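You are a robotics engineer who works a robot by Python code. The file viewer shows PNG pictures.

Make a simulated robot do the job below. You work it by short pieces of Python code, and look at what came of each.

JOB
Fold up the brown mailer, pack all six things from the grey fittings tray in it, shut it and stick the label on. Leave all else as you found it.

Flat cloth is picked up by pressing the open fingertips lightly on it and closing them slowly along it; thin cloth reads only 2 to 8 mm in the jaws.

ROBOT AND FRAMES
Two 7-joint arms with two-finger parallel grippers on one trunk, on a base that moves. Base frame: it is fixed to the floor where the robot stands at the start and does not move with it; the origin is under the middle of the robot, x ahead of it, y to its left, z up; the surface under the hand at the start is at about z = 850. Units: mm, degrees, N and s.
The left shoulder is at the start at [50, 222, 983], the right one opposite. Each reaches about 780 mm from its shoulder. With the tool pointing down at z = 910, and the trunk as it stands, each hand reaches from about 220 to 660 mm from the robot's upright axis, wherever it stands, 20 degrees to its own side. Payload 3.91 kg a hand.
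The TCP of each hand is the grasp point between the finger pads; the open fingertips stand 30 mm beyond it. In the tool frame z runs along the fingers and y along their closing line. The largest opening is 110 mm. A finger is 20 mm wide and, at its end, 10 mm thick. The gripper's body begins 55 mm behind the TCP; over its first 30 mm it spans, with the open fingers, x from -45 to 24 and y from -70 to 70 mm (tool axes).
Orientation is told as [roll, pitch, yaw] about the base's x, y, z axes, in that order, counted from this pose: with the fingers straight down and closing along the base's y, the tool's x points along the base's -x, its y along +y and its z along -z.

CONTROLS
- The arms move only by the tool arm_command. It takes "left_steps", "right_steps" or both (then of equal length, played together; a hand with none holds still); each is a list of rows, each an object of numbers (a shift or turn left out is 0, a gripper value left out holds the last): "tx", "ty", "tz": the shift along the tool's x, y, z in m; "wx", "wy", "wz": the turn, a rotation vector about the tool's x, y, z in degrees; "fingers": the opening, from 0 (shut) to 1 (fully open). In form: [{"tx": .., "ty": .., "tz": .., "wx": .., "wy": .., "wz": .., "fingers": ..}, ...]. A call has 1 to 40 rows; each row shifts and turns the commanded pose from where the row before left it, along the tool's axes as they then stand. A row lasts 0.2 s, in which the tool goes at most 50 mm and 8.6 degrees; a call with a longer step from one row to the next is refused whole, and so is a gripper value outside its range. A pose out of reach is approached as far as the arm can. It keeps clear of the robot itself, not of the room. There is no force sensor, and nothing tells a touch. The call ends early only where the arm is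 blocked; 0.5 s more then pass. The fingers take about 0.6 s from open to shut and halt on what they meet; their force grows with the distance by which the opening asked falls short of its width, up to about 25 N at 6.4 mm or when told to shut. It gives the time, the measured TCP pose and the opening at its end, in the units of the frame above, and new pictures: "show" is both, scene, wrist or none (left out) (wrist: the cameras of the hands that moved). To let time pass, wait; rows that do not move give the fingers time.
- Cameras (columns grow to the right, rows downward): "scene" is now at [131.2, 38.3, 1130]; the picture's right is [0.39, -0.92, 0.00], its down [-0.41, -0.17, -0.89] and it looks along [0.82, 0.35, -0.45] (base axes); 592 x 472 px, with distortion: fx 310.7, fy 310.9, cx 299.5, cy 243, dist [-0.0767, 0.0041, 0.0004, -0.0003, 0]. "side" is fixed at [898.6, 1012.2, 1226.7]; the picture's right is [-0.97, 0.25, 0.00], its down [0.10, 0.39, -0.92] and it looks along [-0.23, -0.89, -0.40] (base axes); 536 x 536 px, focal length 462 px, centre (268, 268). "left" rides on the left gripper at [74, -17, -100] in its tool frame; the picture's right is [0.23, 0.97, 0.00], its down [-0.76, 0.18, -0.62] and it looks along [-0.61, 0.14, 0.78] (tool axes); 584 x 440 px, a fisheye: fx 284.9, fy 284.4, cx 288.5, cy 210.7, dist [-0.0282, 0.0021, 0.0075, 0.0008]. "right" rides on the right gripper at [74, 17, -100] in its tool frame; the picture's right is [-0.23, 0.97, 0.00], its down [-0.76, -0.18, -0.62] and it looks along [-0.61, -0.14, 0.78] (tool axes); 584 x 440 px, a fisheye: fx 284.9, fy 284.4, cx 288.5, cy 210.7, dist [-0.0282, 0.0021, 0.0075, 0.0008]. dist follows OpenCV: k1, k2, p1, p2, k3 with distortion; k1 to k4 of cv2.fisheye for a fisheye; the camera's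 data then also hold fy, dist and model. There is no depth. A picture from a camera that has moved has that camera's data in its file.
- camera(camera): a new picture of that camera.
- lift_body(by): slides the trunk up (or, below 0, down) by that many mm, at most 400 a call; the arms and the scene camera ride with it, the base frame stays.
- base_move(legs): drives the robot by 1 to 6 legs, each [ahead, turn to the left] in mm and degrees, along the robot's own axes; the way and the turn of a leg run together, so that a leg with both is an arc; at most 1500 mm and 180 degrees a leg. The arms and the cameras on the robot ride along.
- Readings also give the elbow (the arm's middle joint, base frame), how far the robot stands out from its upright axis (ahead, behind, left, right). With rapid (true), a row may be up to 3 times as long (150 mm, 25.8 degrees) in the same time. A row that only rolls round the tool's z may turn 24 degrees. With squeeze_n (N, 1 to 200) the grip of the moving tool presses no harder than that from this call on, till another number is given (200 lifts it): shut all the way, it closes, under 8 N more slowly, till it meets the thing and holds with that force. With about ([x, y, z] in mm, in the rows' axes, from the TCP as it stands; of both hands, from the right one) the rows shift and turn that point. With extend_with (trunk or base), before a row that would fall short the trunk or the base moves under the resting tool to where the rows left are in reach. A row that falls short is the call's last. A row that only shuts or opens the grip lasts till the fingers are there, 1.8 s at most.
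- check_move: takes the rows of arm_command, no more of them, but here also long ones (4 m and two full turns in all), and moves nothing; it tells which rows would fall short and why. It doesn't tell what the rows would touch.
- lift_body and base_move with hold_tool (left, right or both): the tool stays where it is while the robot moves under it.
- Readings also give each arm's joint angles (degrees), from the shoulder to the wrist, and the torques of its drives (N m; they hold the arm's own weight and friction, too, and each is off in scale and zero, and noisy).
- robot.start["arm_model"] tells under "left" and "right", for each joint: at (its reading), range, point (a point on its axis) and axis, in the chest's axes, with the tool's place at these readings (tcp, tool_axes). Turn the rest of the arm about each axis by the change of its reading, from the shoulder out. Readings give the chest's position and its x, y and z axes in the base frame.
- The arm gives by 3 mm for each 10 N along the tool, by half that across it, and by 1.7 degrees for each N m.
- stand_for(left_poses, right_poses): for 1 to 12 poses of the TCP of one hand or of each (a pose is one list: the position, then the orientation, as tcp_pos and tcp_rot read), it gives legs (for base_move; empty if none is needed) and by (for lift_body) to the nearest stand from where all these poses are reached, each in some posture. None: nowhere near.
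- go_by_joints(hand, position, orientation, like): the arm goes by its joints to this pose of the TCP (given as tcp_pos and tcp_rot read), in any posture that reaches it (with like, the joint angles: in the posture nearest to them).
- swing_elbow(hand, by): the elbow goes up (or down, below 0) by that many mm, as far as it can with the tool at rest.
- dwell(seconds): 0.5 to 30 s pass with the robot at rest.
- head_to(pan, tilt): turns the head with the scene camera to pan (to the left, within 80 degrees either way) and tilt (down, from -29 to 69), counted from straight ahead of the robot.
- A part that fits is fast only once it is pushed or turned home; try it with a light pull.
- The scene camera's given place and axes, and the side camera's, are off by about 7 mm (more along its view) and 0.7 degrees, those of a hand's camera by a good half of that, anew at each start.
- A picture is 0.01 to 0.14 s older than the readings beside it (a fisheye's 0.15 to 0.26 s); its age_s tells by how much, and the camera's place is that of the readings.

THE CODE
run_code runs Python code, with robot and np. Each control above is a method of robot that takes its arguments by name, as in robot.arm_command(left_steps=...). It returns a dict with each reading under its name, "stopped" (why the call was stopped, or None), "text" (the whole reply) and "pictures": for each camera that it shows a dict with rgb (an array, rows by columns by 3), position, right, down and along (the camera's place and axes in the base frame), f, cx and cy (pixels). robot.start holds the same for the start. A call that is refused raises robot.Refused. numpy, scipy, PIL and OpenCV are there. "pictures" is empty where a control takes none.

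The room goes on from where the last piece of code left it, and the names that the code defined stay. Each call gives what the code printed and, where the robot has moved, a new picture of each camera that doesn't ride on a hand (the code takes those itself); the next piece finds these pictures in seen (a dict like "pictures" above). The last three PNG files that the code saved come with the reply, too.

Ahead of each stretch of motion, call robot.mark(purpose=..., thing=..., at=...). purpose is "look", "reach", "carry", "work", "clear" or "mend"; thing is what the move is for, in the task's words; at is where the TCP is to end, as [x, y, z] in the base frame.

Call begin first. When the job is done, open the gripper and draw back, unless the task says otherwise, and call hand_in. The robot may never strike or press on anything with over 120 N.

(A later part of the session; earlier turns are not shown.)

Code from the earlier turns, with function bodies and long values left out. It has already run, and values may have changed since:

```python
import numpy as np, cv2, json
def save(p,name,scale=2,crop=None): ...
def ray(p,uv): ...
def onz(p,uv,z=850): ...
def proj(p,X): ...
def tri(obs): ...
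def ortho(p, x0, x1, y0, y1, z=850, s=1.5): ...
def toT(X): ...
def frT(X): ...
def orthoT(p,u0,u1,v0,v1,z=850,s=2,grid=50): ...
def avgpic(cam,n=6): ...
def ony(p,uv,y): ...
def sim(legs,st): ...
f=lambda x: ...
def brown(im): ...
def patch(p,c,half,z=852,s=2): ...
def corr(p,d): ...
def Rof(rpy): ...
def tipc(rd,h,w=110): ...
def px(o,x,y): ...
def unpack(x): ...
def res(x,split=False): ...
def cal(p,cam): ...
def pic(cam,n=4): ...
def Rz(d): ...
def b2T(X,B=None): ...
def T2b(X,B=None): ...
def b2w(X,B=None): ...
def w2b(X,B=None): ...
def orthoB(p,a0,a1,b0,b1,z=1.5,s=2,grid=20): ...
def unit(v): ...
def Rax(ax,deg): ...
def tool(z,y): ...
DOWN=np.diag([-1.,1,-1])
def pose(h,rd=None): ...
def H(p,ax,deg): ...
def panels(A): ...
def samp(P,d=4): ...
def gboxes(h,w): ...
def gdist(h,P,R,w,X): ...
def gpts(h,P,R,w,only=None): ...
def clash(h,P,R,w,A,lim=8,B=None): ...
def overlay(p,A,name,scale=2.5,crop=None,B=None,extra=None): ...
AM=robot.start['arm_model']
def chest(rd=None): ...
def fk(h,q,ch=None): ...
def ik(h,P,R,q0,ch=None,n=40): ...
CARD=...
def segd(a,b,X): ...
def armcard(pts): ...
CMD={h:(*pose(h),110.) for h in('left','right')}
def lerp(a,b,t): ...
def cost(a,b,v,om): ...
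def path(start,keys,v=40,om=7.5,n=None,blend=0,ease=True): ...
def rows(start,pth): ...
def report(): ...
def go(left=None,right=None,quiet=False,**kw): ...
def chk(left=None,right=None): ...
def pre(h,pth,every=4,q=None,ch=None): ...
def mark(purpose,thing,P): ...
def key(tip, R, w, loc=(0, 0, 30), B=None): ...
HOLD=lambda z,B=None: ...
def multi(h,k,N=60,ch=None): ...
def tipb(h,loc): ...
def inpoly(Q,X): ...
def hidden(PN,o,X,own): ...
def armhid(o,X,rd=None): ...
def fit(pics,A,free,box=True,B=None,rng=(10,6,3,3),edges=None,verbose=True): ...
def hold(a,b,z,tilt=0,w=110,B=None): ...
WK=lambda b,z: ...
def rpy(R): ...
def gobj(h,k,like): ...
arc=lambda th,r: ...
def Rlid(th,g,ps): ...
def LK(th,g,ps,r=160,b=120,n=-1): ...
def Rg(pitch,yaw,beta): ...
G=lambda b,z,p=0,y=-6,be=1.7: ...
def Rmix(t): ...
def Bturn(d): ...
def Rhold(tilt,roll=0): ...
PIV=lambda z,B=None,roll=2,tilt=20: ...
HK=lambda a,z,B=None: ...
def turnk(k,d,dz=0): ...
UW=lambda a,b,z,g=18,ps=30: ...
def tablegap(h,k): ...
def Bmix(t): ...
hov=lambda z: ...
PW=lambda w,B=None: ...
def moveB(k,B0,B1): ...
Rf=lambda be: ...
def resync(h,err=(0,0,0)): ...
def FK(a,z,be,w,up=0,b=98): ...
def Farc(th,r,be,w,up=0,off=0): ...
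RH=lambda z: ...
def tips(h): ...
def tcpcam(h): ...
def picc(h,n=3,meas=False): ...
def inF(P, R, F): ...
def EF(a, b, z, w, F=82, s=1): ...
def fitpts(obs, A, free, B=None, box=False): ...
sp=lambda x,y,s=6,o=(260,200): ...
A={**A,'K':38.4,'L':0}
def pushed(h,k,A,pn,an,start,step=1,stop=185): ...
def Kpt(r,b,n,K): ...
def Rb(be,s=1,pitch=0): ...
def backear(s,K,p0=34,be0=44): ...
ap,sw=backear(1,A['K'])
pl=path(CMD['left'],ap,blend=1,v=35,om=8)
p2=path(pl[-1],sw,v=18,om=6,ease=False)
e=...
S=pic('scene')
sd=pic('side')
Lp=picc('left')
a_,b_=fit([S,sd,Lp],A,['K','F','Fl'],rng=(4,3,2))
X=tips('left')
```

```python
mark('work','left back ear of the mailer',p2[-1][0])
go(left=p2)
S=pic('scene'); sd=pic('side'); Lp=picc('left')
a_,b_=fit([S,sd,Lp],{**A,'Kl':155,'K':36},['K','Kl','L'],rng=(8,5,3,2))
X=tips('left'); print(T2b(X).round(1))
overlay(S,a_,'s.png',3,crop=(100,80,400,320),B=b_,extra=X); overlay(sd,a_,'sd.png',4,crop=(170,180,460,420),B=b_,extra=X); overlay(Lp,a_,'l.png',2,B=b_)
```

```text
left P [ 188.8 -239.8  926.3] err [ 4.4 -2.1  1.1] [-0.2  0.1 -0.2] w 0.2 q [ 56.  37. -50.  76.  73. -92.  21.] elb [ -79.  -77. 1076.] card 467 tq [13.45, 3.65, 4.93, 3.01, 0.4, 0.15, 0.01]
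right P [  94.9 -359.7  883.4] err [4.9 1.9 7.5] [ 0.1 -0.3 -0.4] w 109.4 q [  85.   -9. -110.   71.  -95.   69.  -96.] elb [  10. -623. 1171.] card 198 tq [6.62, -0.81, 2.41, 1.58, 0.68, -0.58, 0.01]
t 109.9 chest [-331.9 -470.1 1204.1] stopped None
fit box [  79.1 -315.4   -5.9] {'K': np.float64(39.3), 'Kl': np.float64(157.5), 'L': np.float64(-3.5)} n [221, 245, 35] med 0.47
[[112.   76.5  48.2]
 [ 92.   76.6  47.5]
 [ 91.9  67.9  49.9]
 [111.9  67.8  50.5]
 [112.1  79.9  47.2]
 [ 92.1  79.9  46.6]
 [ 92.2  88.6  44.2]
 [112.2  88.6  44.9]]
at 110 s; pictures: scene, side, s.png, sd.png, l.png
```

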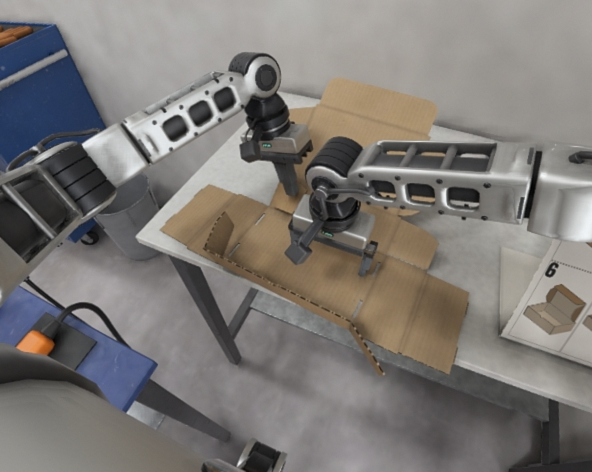

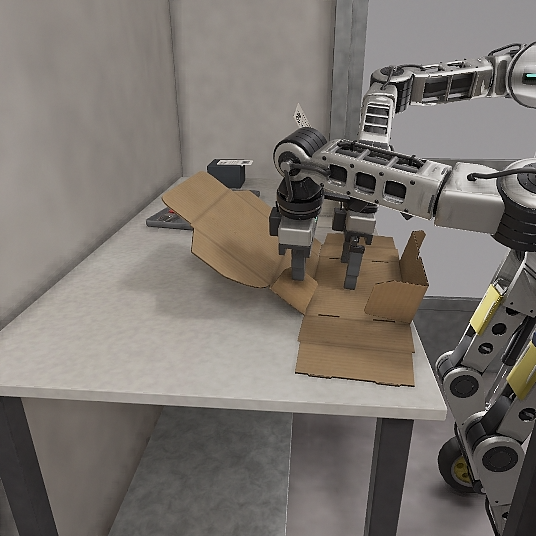

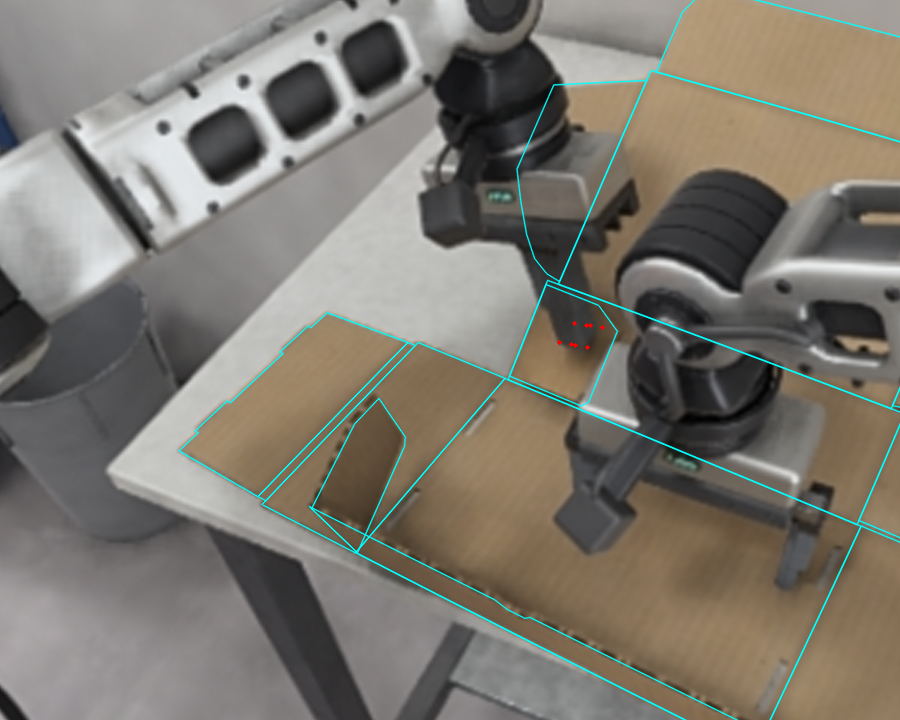

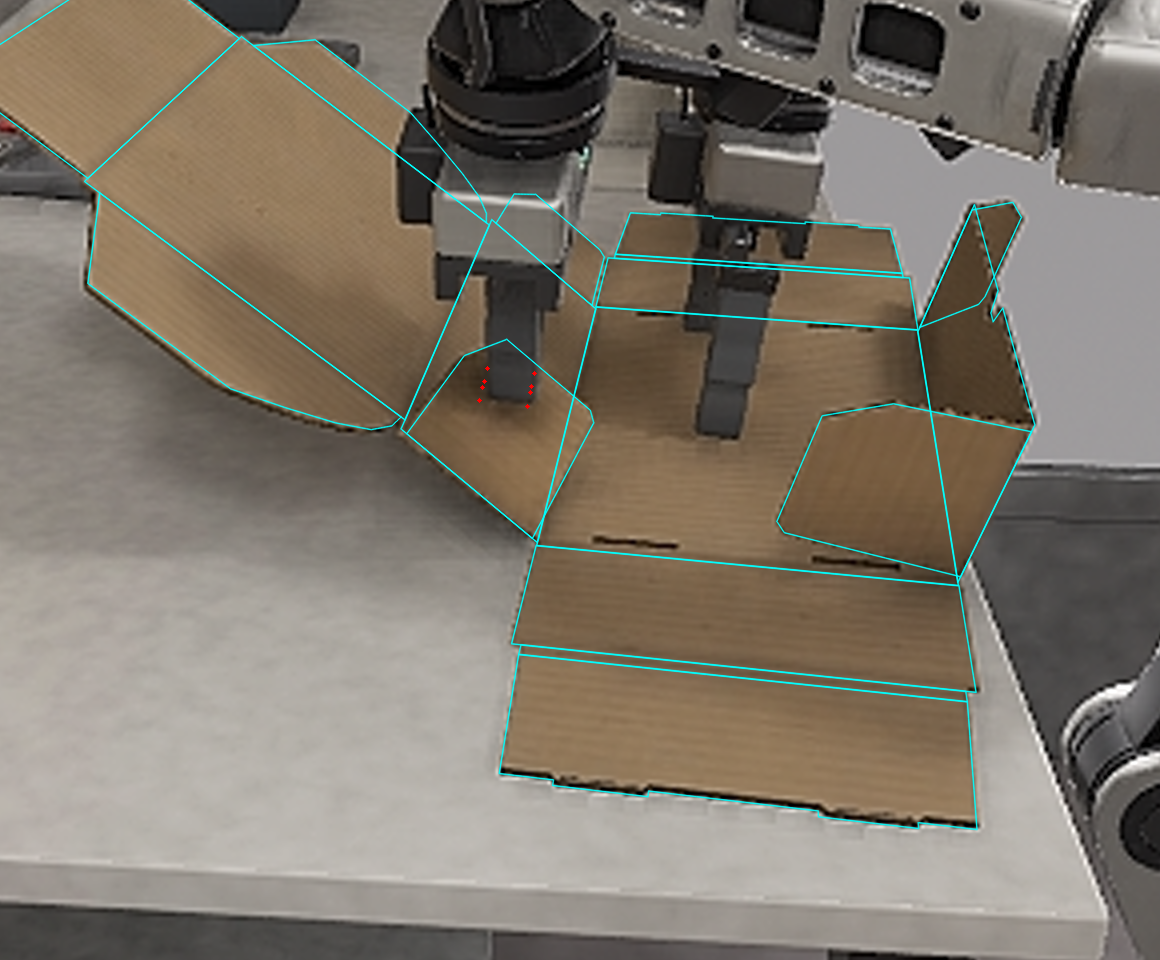

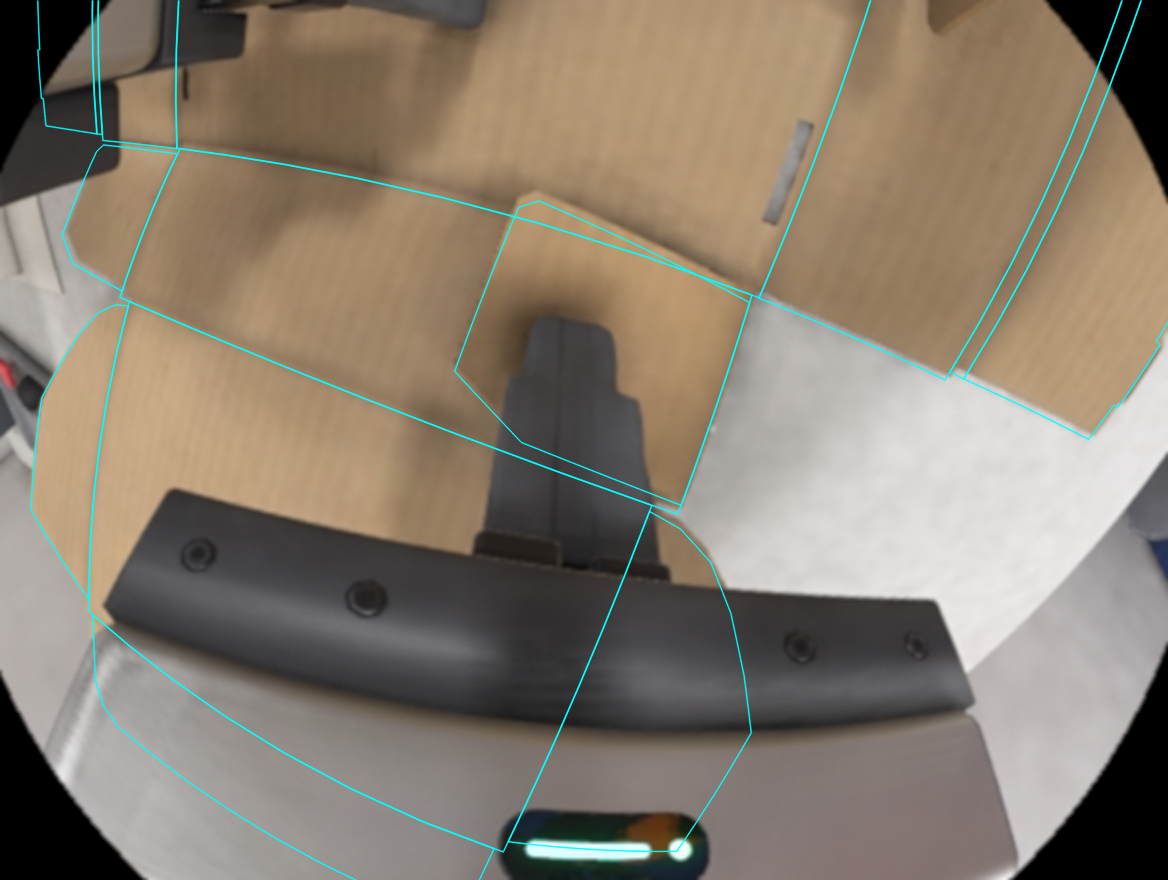

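```python
BOX=list(b_); A.update(K=39,Kl=85,F=75.5,Fl=79)
print(np.array(AM['right']['range']), np.array(AM['left']['range']))
print(T2b(CMD['right'][0]), T2b(CMD['right'][0]+CMD['right'][1]@[0,0,30]))
def EFr(e,F,w=None,rad=52,z=24,ex=0,an=-87,Ft=None):
    # right front ear at angle e: far finger on its outer face, near finger outside the wall
    e_=np.radians(e); d=np.array([np.sin(e_),-np.cos(e_)]); m=np.array([-np.cos(e_),-np.sin(e_)])
    c=np.array([-82.3,-125.5])+rad*d+(5*abs(m[0])+10*abs(m[1])+1.3+ex)*m
    a=c[0]-5; w=max(0,a-an-3.3) if w is None else w
    P,R=inF((a,c[1],z),Rz(90)@DOWN,F)
    if Ft is not None: R=inF((0,0,0),Rz(90)@DOWN,Ft)[1]
    return key(P,R,w,(0,-(w/2+1.65),30))
Lk=[key(Kpt(38,92,50,39),Rb(12,1,3),0),key(Kpt(30,98,82,39),Rb(6,1,4),0),key((25,70,85),Rhold(5),50),key((8,52,35),Rhold(6),100),key((8,52,8),Rhold(6),100)]
hold=key((8,52,-4),Rhold(6),100)
Rk=[key((8,-50,60),Rhold(6),110),key((-20,-110,112),Rz(30)@Rhold(4),80),key((-125,-175,105),Rz(80)@Rhold(0),10),EFr(-31,76,w=0,ex=16,z=55,Ft=88),EFr(-31,76,w=0,ex=12,z=26,Ft=86)]
pr=path(CMD['right'],Rk,blend=1,v=35,om=8); pl=path(CMD['left'],Lk,blend=1,n=len(pr)-2)+path(Lk[-1],[hold],n=2)
print(len(pl),len(pr),chk(left=pl,right=pr))
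for i,(l,r) in enumerate(zip(pl,pr)):
    print(i,T2b(l[0]).round(),clash('left',*l,A,6),T2b(r[0]).round(),clash('right',*r,A,8),round(min(gdist('right',*r,gpts('left',*l)).values())))
pre('right',pr);pre('left',pl)
```

```text
[[ -66.  170.]
 [ -23.  147.]
 [-147.  147.]
 [   2.  144.]
 [-164.  164.]
 [-115.  115.]
 [-172.  172.]] [[ -66.  170.]
 [ -23.  147.]
 [-147.  147.]
 [   2.  144.]
 [-164.  164.]
 [-115.  115.]
 [-172.  172.]]
[ 15.6 -44.8  25.9] [ 18.7 -44.5  -4. ]
16 16 every row is in reach
0 [92. 91. 80.] [] [ 13. -46.  42.] [] 23
1 [82. 96. 90.] [] [  7. -49.  74.] [] 16
2 [71. 99. 99.] [] [ -2. -65. 102.] [] 28
3 [ 59. 100. 108.] [] [ -8. -80. 115.] [] 39
4 [ 46.  94. 113.] [] [-15. -95. 129.] [] 47
5 [ 38.  86. 114.] [] [ -27. -107.  133.] [] 54
6 [ 30.  78. 114.] [] [ -39. -119.  137.] [] 65
7 [ 24.  71. 108.] [] [ -52. -130.  140.] [] 78
8 [ 17.  65. 101.] [] [ -68. -140.  139.] [] 83
9 [13. 60. 88.] [] [ -83. -149.  138.] [] 94
10 [ 9. 56. 74.] [] [ -99. -159.  137.] [] 108
11 [ 5. 52. 60.] [] [-115. -165.  128.] [] 117
12 [ 5. 52. 45.] [] [-131. -170.  119.] [] 118
13 [ 5. 52. 38.] ['B/tip-:6'] [-143. -162.   90.] ['Fr/tip-:5'] 107
14 [ 5. 52. 32.] ['B/tip-:-0'] [-147. -157.   58.] ['Fr/fin-:6'] 102
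15 [ 5. 52. 26.] ['B/tip-:-5'] [-142. -158.   43.] ['Fr/fin-:2'] 102
0 [  87. -363.  892.] q [  86.   -7. -109.   74.  -95.   70.  -94.] e 0.0 elb [  12. -629. 1175.] card 197
4 [  54. -409.  979.] q [  97.    5. -104.   95.  -89.   75. -106.] e 0.0 elb [  18. -692. 1236.] card 214
8 [  -3. -447.  989.] q [  99.   12. -103.  112.  -88.   75. -127.] e 0.0 elb [  15. -732. 1245.] card 229
12 [ -69. -471.  969.] q [  97.   13. -105.  125.  -93.   75. -144.] e 0.0 elb [  15. -736. 1234.] card 227
15 [ -78. -458.  893.] q [  88.    6. -115.  121. -108.   72. -144.] e 0.0 elb [  19. -702. 1187.] card 200
0 [ 180. -234.  930.] q [ 55.  39. -51.  80.  73. -91.  23.] e 0.0 elb [ -83.  -68. 1078.] card 469
4 [ 135. -226.  963.] q [ 60.  48. -59.  98.  73. -94.  36.] e 0.0 elb [-101.  -33. 1109.] card 456
8 [ 103. -253.  951.] q [ 63.  49. -68. 108.  70. -92.  47.] e 0.0 elb [-100.  -31. 1116.] card 422
12 [  89. -264.  895.] q [ 57.  48. -72. 108.  63. -86.  50.] e 0.0 elb [-108.  -35. 1094.] card 407
15 [  89. -264.  876.] q [ 55.  48. -73. 107.  61. -83.  50.] e 0.0 elb [-109.  -37. 1088.] card 405
at 110 s; pictures: scene, side
```

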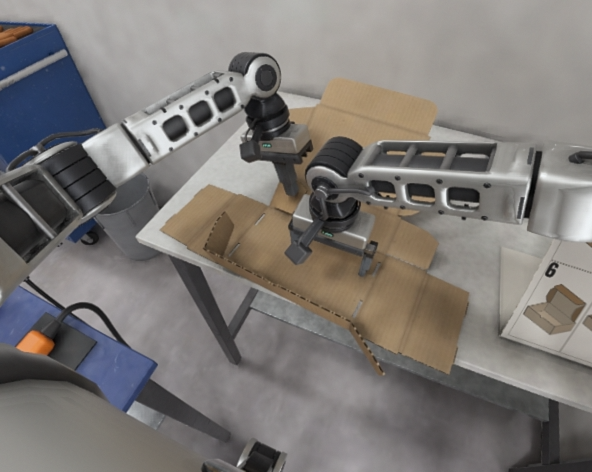

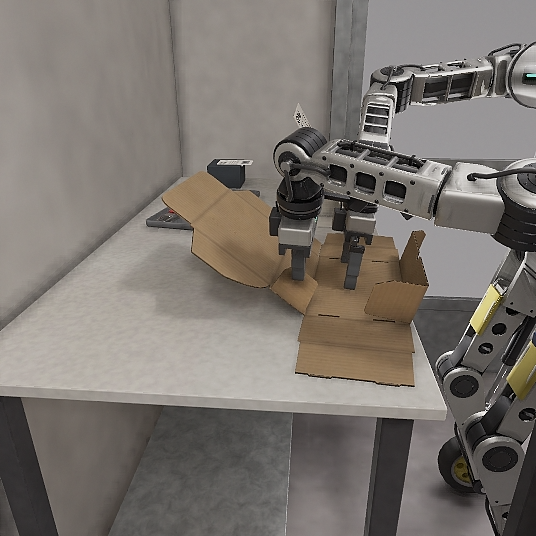

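```python
Rk=[key((10,-48,60),Rhold(6),110),key((-20,-110,112),Rz(30)@Rhold(4),80),key((-140,-170,105),Rz(80)@Rhold(0),10),EFr(-31,76,w=0,ex=22,z=55,Ft=84),EFr(-31,76,w=0,ex=16,z=28,Ft=82)]
pr=[CMD['right']]+path(CMD['right'],Rk,blend=1,v=35,om=8); pl=path(CMD['left'],Lk,blend=1,n=len(pr)-2)+path(Lk[-1],[hold],n=2)
for i,(l,r) in enumerate(zip(pl,pr)):
    print(i,clash('left',*l,A,6),T2b(r[0]).round(),clash('right',*r,A,8),round(min(gdist('right',*r,gpts('left',*l)).values())))
t=chk(left=pl,right=pr); print(t)
if t.startswith('every'):
    mark('reach','right front ear of the mailer, left hand holding the base',pr[-1][0])
    go(left=pl,right=pr)
    S=pic('scene'); sd=pic('side'); Rp=picc('right')
    a_,b_=fit([S,sd,Rp],A,['K','Kl','L','F','Fl','Fr'],rng=(6,4,3,2))
    X=tips('right'); print(T2b(X).round(1))
    overlay(S,a_,'s.png',3,crop=(130,130,480,450),B=b_,extra=X); overlay(sd,a_,'sd.png',4,crop=(190,180,480,420),B=b_,extra=X); overlay(Rp,a_,'r.png',2,B=b_)
```

```text
0 [] [ 16. -45.  26.] ['B/tip+:-5'] 24
1 [] [ 13. -46.  42.] [] 15
2 [] [  9. -48.  74.] [] 11
3 [] [  0. -63. 102.] [] 22
4 [] [ -7. -79. 115.] [] 28
5 [] [-14. -95. 128.] [] 37
6 [] [ -28. -106.  133.] [] 46
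7 [] [ -41. -118.  137.] [] 60
8 [] [ -56. -128.  140.] [] 73
9 [] [ -74. -137.  139.] [] 79
10 [] [ -92. -146.  138.] [] 90
11 [] [-109. -155.  137.] [] 107
12 [] [-126. -160.  128.] [] 116
13 [] [-143. -165.  119.] [] 117
14 ['B/tip-:6'] [-152. -159.   90.] [] 108
15 ['B/tip-:-0'] [-154. -154.   58.] [] 106
16 ['B/tip-:-5'] [-148. -156.   43.] [] 105
every row is in reach
left P [  93.8 -266.9  882. ] err [ 4.4 -2.7  6.2] [-0.  -0.3 -0.3] w 99.4 q [ 46.  44. -59. 106.  56. -91.  45.] elb [-119.  -50. 1055.] card 403 tq [5.54, 3.6, 1.25, 0.31, -0.35, 0.2, -0.02]
right P [ -83.3 -453.   894.5] err [0.7 2.6 1.1] [-0.1  0.   0.1] w 0.0 q [  91.    2. -117.  122. -110.   72. -139.] elb [  21. -680. 1200.] card 206 tq [10.31, 1.01, 5.4, 1.02, 0.07, -0.11, 0.04]
t 114.4 chest [-332.5 -470.  1204.6] stopped None
fit box [  79.3 -316.5   -5.7] {'K': np.float64(35.5), 'Kl': np.float64(83.9), 'L': np.float64(0.1), 'F': np.float64(75.1), 'Fl': np.float64(79.0), 'Fr': np.float64(-30.6)} n [154, 273, 32] med 0.42
[[-141.5 -143.7   15. ]
 [-141.4 -163.7   15. ]
 [-132.5 -163.7   16.3]
 [-132.6 -143.7   16.3]
 [-144.8 -143.7   14.5]
 [-144.7 -163.7   14.6]
 [-153.6 -163.7   13.3]
 [-153.7 -143.7   13.3]]
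at 114 s; pictures: scene, side, s.png, sd.png, r.png
```

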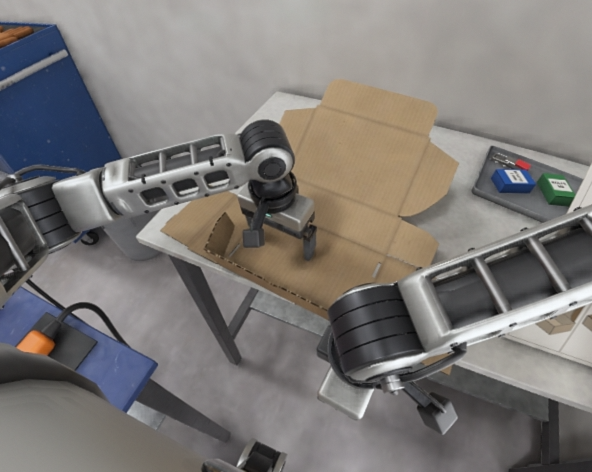

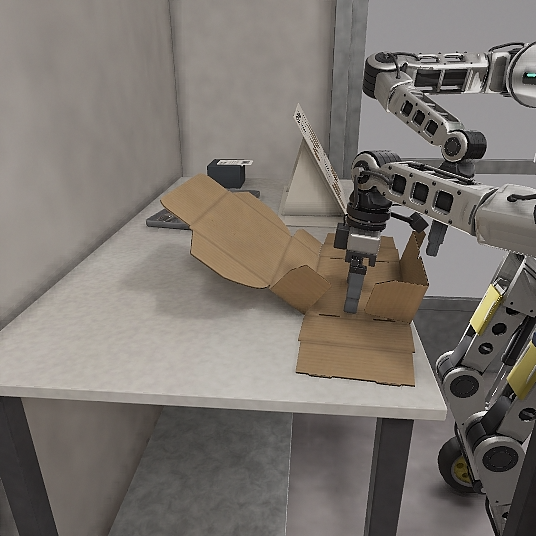

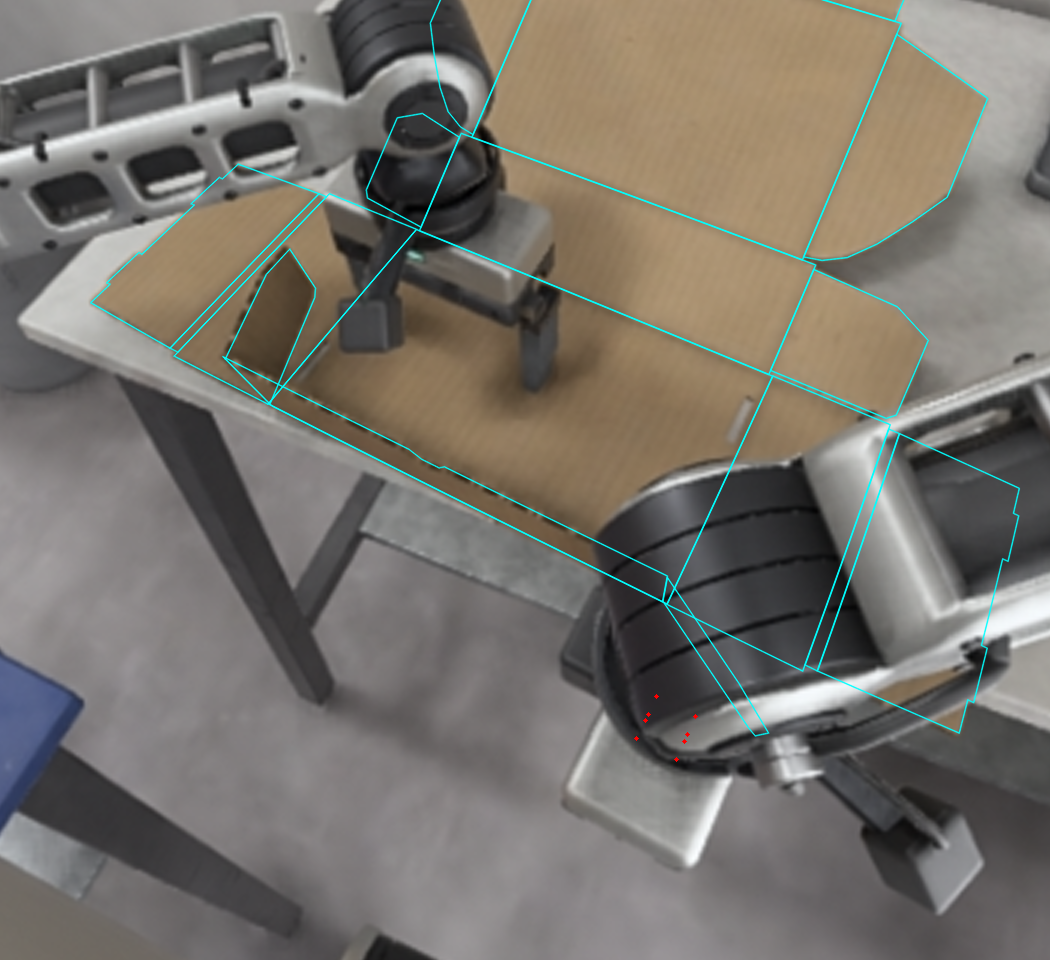

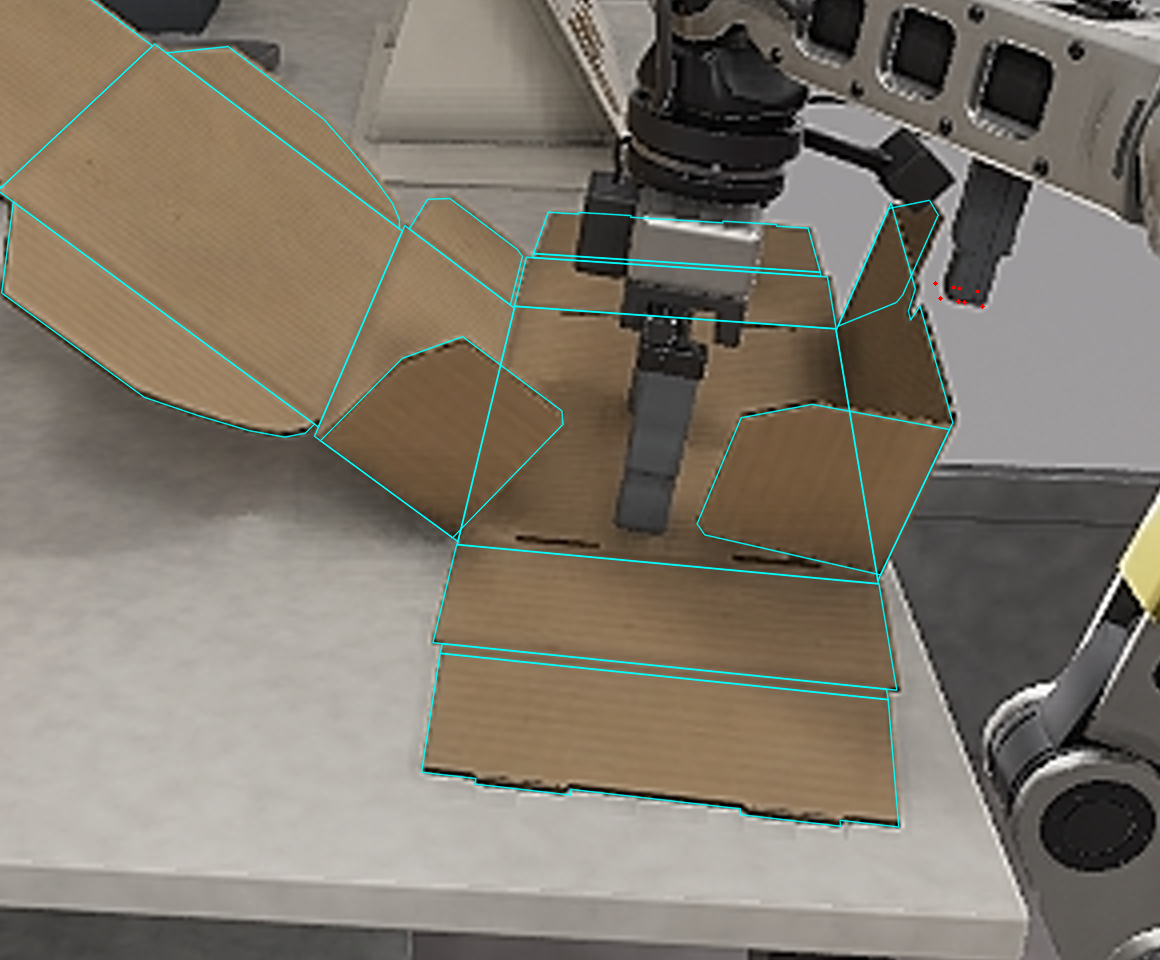

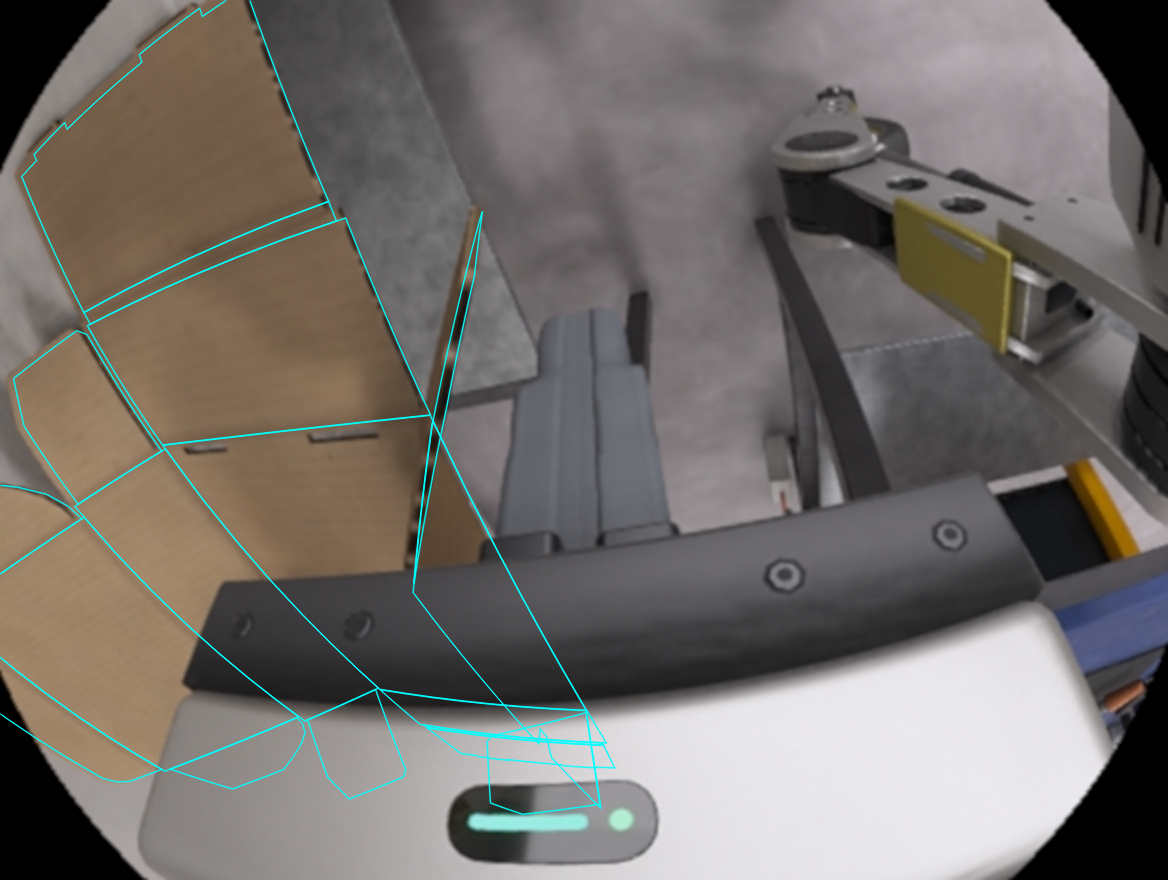

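```python
BOX=list(b_); A.update(a_)
ks=[EFr(-20,77,w=0,rad=50,z=22,Ft=82),EFr(5,78,w=0,rad=50,z=22,Ft=82),EFr(30,78,an=-95,rad=50,z=22,Ft=80),EFr(60,78,an=-95,rad=50,z=22),EFr(90,77,an=-95,rad=50,z=22),EFr(115,77,an=-93,rad=50,z=22),EFr(138,81,an=-87,rad=50,z=22),EFr(152,85,an=-84.5,rad=50,z=22),EFr(160,87,an=-84,rad=50,z=22)]
pr=path(CMD['right'],ks,v=16,om=6)
print(len(pr),chk(right=pr)); e=-31
for i,r in enumerate(pr):
    F=A['F'] if i<len(pr)-4 else 90-np.degrees(np.arcsin((Rz(-BOX[2])@r[1])[0,2]))
    e=pushed('right',r,{**A,'F':F},'Fr','Fr',e)
    print(i,T2b(r[0]).round(),round(r[2]),'F',round(F),'e',e,clash('right',*r,{**A,'F':F,'Fr':e},6),round(min(gdist('right',*r,gpts('left',*CMD['left'])).values())))
```

```text
12 every row is in reach
0 [-142. -158.   44.] 0 F 75 e -31 ['Fr/fin-:2'] 105
1 [-130. -166.   44.] 0 F 75 e -16 ['Fr/fin-:1'] 107
2 [-116. -171.   46.] 0 F 75 e -1 ['Fr/fin-:2'] 109
3 [-103. -175.   49.] 0 F 75 e 19 ['Fr/fin-:2'] 111
4 [ -91. -172.   52.] 24 F 75 e 46 ['Fr/fin-:1'] 107
5 [ -83. -160.   53.] 42 F 75 e 67 ['Fr/fin-:2'] 95
6 [ -80. -146.   54.] 50 F 75 e 83 ['Fr/fin-:2'] 81
7 [ -78. -131.   54.] 54 F 75 e 99 ['Fr/fin-:2'] 66
8 [ -77. -117.   55.] 53 F 77 e 116 ['Fr/fin-:2'] 52
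9 [ -75. -102.   54.] 43 F 80 e 134 ['F/tip+:5', 'Fr/fin-:2'] 37
10 [-74. -88.  53.] 29 F 84 e 152 ['F/tip+:1', 'Fr/fin-:2'] 23
11 [-75. -82.  52.] 19 F 87 e 162 ['F/fin+:0', 'Fr/fin-:1'] 17
at 114 s; pictures: scene, side
```

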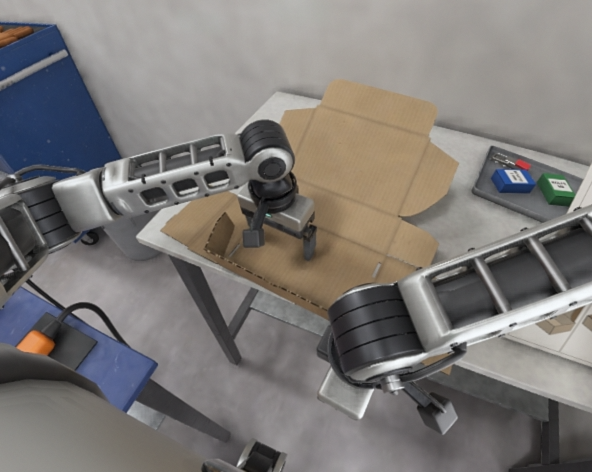

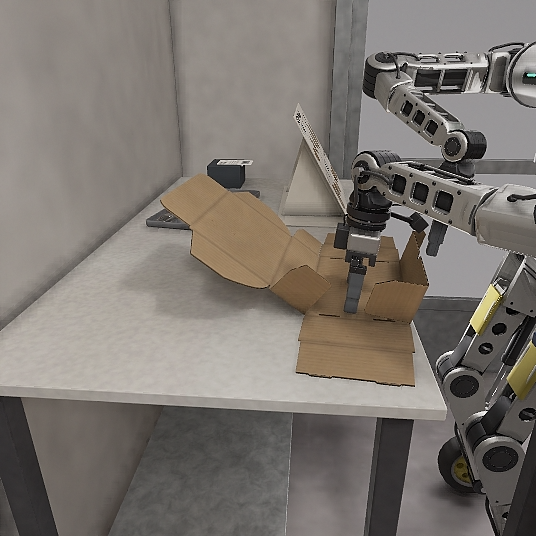

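```python
pr=path(CMD['right'],ks,v=13,om=6)
mark('work','right front ear of the mailer',pr[-1][0])
go(right=pr)
S=pic('scene'); sd=pic('side'); Rp=picc('right')
a_,b_=fit([S,sd,Rp],{**A,'F':87,'Fr':160},['K','Kl','L','F','Fl','Fr'],rng=(6,4,3,2))
X=tips('right'); print(T2b(X).round(1))
overlay(S,a_,'s.png',3,crop=(130,130,480,450),B=b_,extra=X); overlay(sd,a_,'sd.png',4,crop=(190,180,480,420),B=b_,extra=X); overlay(Rp,a_,'r.png',2,B=b_)
```

```text
left P [  94.5 -266.5  884.1] err [ 5.2 -2.4  8.3] [-0.1 -0.5 -0.4] w 99.3 q [ 46.  44. -59. 106.  56. -91.  45.] elb [-119.  -50. 1055.] card 404 tq [4.82, 3.27, 0.81, 0.82, 0.2, 0.1, -0.06]
right P [  -3.5 -387.3  901.4] err [ 0.3  3.  -1. ] [ 0.3 -0.1 -0.2] w 19.4 q [  90.   -2. -111.   97.  -96.   70. -162.] elb [  17. -655. 1195.] card 204 tq [11.4, 1.22, 5.5, 0.43, 0.03, -0.04, 0.14]
t 118.4 chest [-332.3 -469.9 1204.6] stopped None
fit box [  80.3 -315.3   -5.8] {'K': np.float64(35.6), 'Kl': np.float64(84.1), 'L': np.float64(0.3), 'F': np.float64(85.1), 'Fl': np.float64(78.9), 'Fr': np.float64(360.3)} n [145, 263, 10] med 0.26
[[-62.4 -68.6  22.1]
 [-62.4 -88.6  22. ]
 [-53.5 -88.6  22.5]
 [-53.4 -68.6  22.6]
 [-85.1 -68.5  20.9]
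 [-85.1 -88.5  20.8]
 [-94.1 -88.5  20.3]
 [-94.  -68.5  20.4]]
at 118 s; pictures: scene, side, s.png, sd.png, r.png
```

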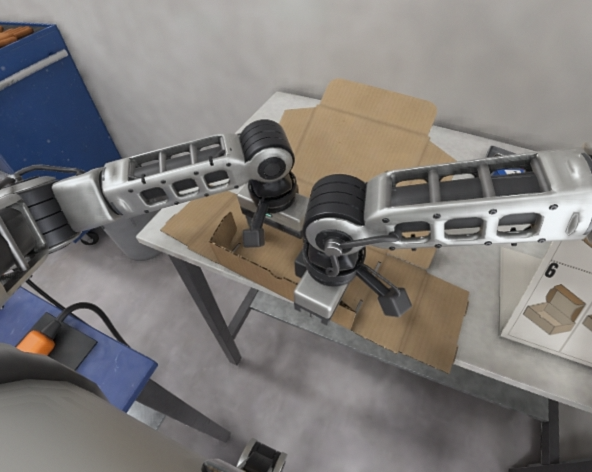

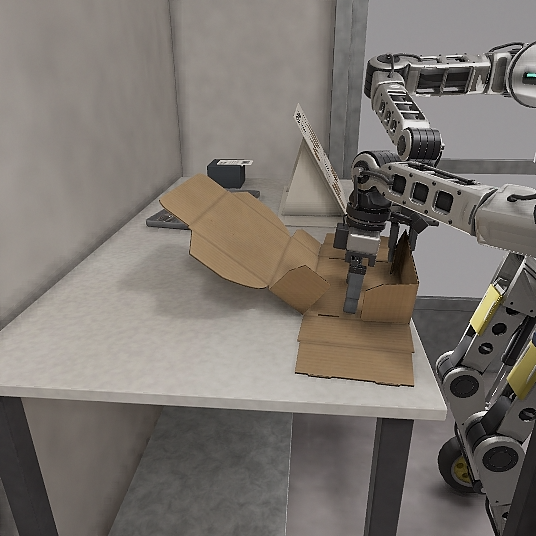

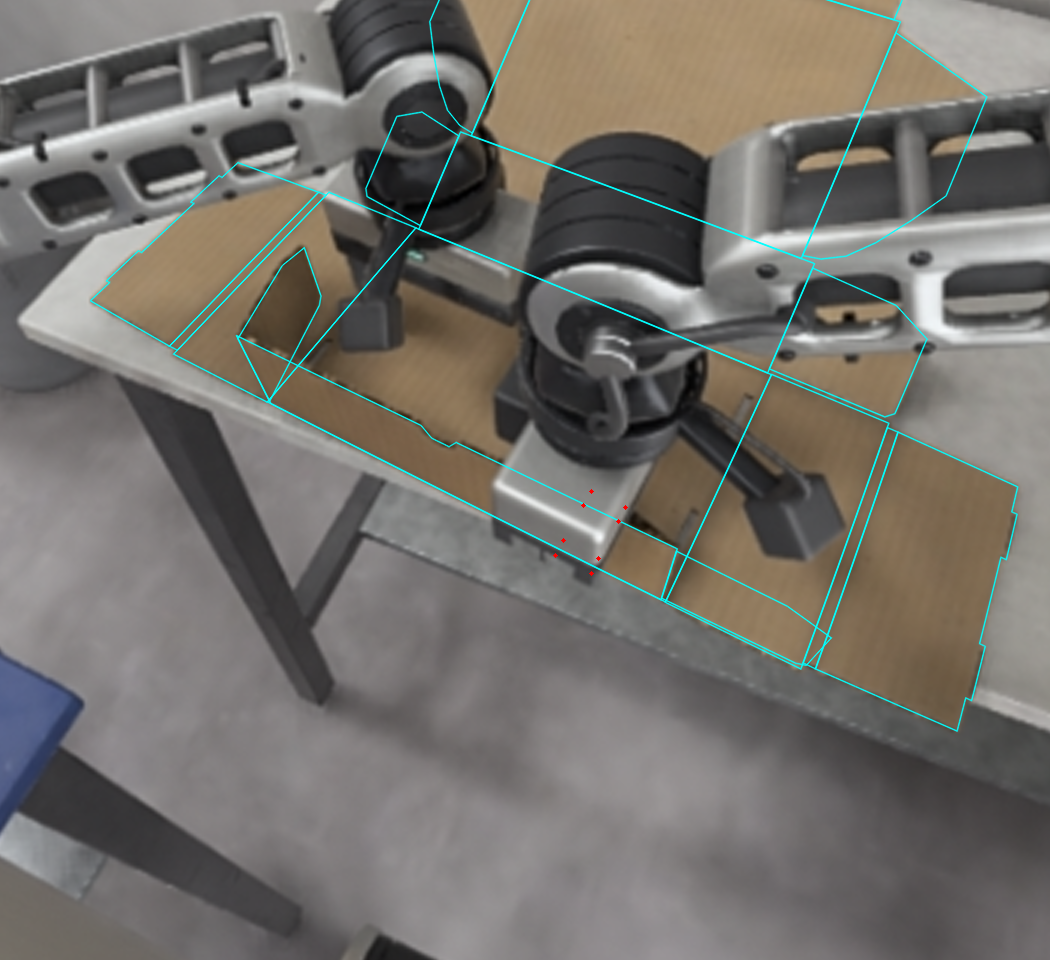

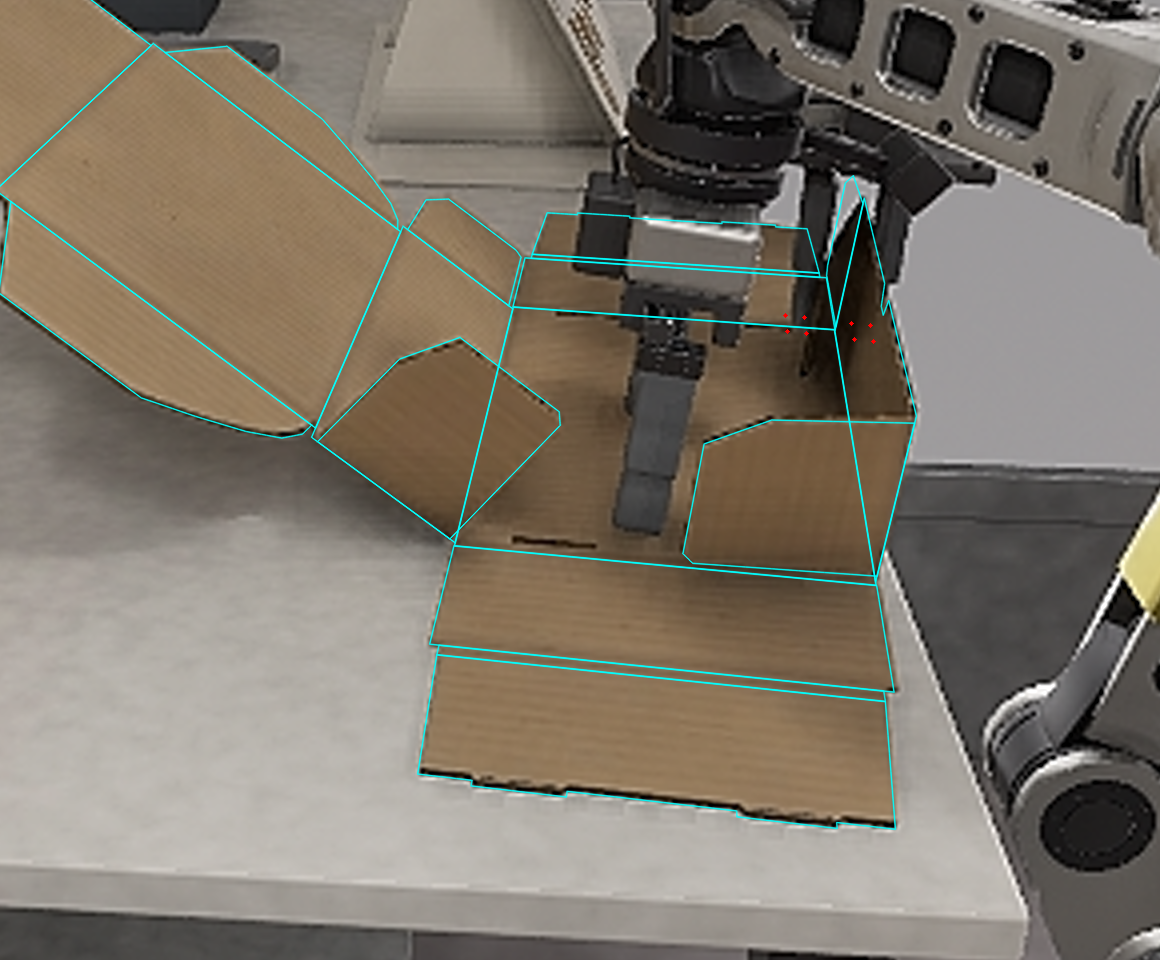

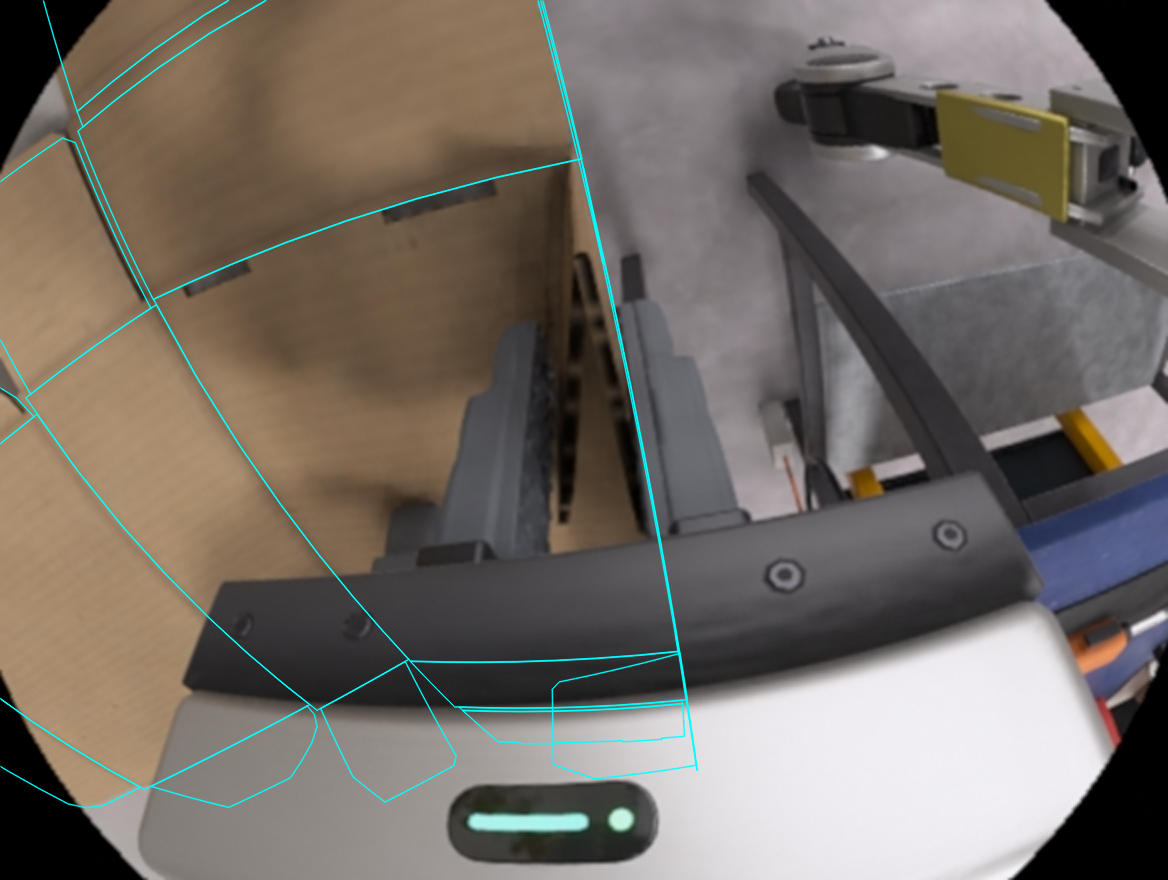

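```python
A.update(K=35.6,F=84,Fr=86,L=0); BOX=[79.9,-315.8,-5.8]
print(np.shape(CARD),np.array(CARD).min(0),np.array(CARD).max(0))
def backear2(s,K,p0=32,be0=43):
    def k(p,be,pi,w): return key(p,Rb(be,s,pi),w,(0,s*(w/2+1.6),30))
    ap=[k((100,s*225,62),be0-8,p0,110),k(Kpt(49,s*213,-8,K),be0,p0,110)]
    sw=[k(Kpt(49,s*199,-7,K),be0,p0,110),k(Kpt(49,s*186,5,K),be0,p0,110)]
    sw+=[k(Kpt(r,s*b,n,K),be,p,w) for r,b,n,be,p,w in((46,166,27,be0-3,p0-4,104),(42,143,42,36,p0*.7,92),(40,119,51,29,p0*.5,78),(40,96,48,23,p0*.3,62),(40,81,37,19,3,48),(40,76,25,16,2,40))]
    return ap,sw
ap,sw=backear2(-1,A['K'])
rel=[EFr(140,86,an=-90,rad=50,z=28),EFr(112,85,an=-94,rad=52,z=48),EFr(95,85,an=-94,rad=54,z=80,ex=4),key((10,-170,110),Rz(45)@Rb(15,-1,12),85)]
pr=path(CMD['right'],rel+ap,blend=1,v=32,om=8); p2=path(pr[-1],sw,v=18,om=6,ease=False)
print(len(pr),len(p2),chk(right=pr+p2)); e=0
def cardgap(h,k): 
    d=gdist(h,*k,CARD); n=min(d,key=d.get); return f'{n}:{d[n]:.0f}'
for i,r in enumerate(pr+p2):
    if i>=len(pr)-2: e=pushed('right',r,A,'Kr','Kr',e)
    print(i,T2b(r[0]).round(),round(r[2]),'tg',tablegap('right',r),'card',cardgap('right',r),'e',e,clash('right',*r,{**A,'Kr':e},7),round(min(gdist('right',*r,gpts('left',*CMD['left'])).values())))
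pre('right',pr+p2,2)
```

```text
(480, 3) [   61. -1080.   861.] [ 211. -656. 1120.]
17 10 every row is in reach
0 [-73. -92.  58.] 36 tg 29.2 card cam:197 e 0 ['F/fin+:2'] 27
1 [ -71. -115.   78.] 54 tg 50.3 card cam:190 e 0 ['Fr/tip-:4'] 49
2 [ -72. -132.  103.] 58 tg 75.7 card cam:192 e 0 ['Fr/tip-:3'] 70
3 [ -60. -141.  112.] 62 tg 83.4 card body:179 e 0 [] 87
4 [ -47. -150.  120.] 67 tg 88.8 card body:158 e 0 [] 98
5 [ -34. -157.  124.] 71 tg 90.4 card body:140 e 0 [] 103
6 [ -21. -163.  128.] 75 tg 91.8 card body:122 e 0 [] 106
7 [  -8. -170.  132.] 79 tg 92.4 card body:106 e 0 [] 108
8 [   4. -175.  131.] 83 tg 89.8 card body:93 e 0 [] 106
9 [  16. -180.  131.] 88 tg 86.9 card body:81 e 0 [] 105
10 [  28. -184.  131.] 92 tg 83.2 card body:71 e 0 [] 104
11 [  37. -187.  126.] 96 tg 76.4 card body:59 e 0 [] 103
12 [  47. -190.  121.] 100 tg 69.4 card body:48 e 0 [] 102
13 [  57. -192.  116.] 104 tg 61.3 card body:36 e 0 [] 103
14 [  71. -194.  106.] 108 tg 47.7 card body:22 e 0 [] 104
15 [  86. -193.   87.] 110 tg 25.9 card body:10 e 0 [] 106
16 [  95. -192.   74.] 110 tg 12.3 card wrist:11 e 0 [] 107
17 [  93. -175.   77.] 110 tg 15.0 card wrist:19 e 5 ['Kr/tip-:1'] 91
18 [  86. -163.   87.] 109 tg 24.9 card wrist:36 e 21 ['Kr/tip-:1'] 78
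19 [  80. -149.   97.] 105 tg 35.5 card body:53 e 37 ['Kr/tip-:2'] 65
20 [  75. -134.  104.] 99 tg 44.5 card body:69 e 53 ['Kr/tip-:1'] 52
21 [  72. -118.  108.] 90 tg 51.9 card body:88 e 77 ['Kr/tip-:2'] 40
22 [  72. -104.  109.] 81 tg 56.8 card body:107 e 95 ['Kr/tip-:2'] 33
23 [ 76. -90. 107.] 71 tg 58.4 card wrist:123 e 112 ['Kr/tip-:1'] 31
24 [ 81. -77. 102.] 61 tg 57.3 card wrist:134 e 128 ['Kr/tip-:1'] 30
25 [ 90. -68.  93.] 50 tg 51.8 card wrist:140 e 144 ['Kr/tip-:2'] 30
26 [ 99. -64.  79.] 40 tg 41.7 card wrist:152 e 160 ['Kr/tip-:1'] 35
0 [  -2. -400.  908.] q [  92.   -1. -113.  100.  -95.   68. -161.] e 0.2 elb [  18. -663. 1210.] card 210
2 [  -5. -439.  953.] q [ 101.    6. -112.  111.  -91.   68. -160.] e 0.1 elb [  15. -700. 1257.] card 233
4 [  18. -460.  970.] q [ 101.   16. -110.  111.  -88.   66. -156.] e 0.1 elb [  10. -750. 1254.] card 220
6 [  43. -476.  978.] q [  99.   24. -108.  110.  -86.   63. -152.] e 0.1 elb [   1. -788. 1242.] card 199
8 [  66. -490.  981.] q [  97.   30. -106.  110.  -87.   58. -146.] e 0.0 elb [ -11. -821. 1231.] card 178
10 [  89. -502.  981.] q [  95.   36. -106.  111.  -92.   50. -136.] e 0.0 elb [ -25. -848. 1220.] card 159
12 [ 107. -509.  971.] q [  90.   41. -106.  114. -109.   42. -117.] e 0.0 elb [ -38. -868. 1201.] card 150
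14 [ 130. -516.  956.] q [  81.   44. -103.  114. -132.   36.  -97.] e 0.0 elb [ -52. -881. 1165.] card 134
16 [ 155. -516.  924.] q [  74.   44. -102.  105. -133.   22. -101.] e 0.0 elb [ -57. -879. 1139.] card 86
18 [ 149. -486.  937.] q [  72.   40.  -96.  107. -135.   29.  -99.] e 0.0 elb [ -48. -864. 1127.] card 108
20 [ 141. -457.  954.] q [  77.   34.  -97.  106. -127.   39.  -95.] e 0.0 elb [ -25. -836. 1144.] card 135
22 [ 141. -426.  959.] q [  82.   24.  -97.   99. -114.   49.  -96.] e 0.0 elb [  -0. -790. 1161.] card 148
24 [ 153. -400.  952.] q [  83.   13.  -96.   84. -100.   58. -102.] e 0.0 elb [  14. -736. 1166.] card 148
26 [ 172. -389.  929.] q [  81.    4.  -95.   66.  -92.   66. -112.] e 0.0 elb [  16. -686. 1157.] card 145
at 118 s; pictures: scene, side
```

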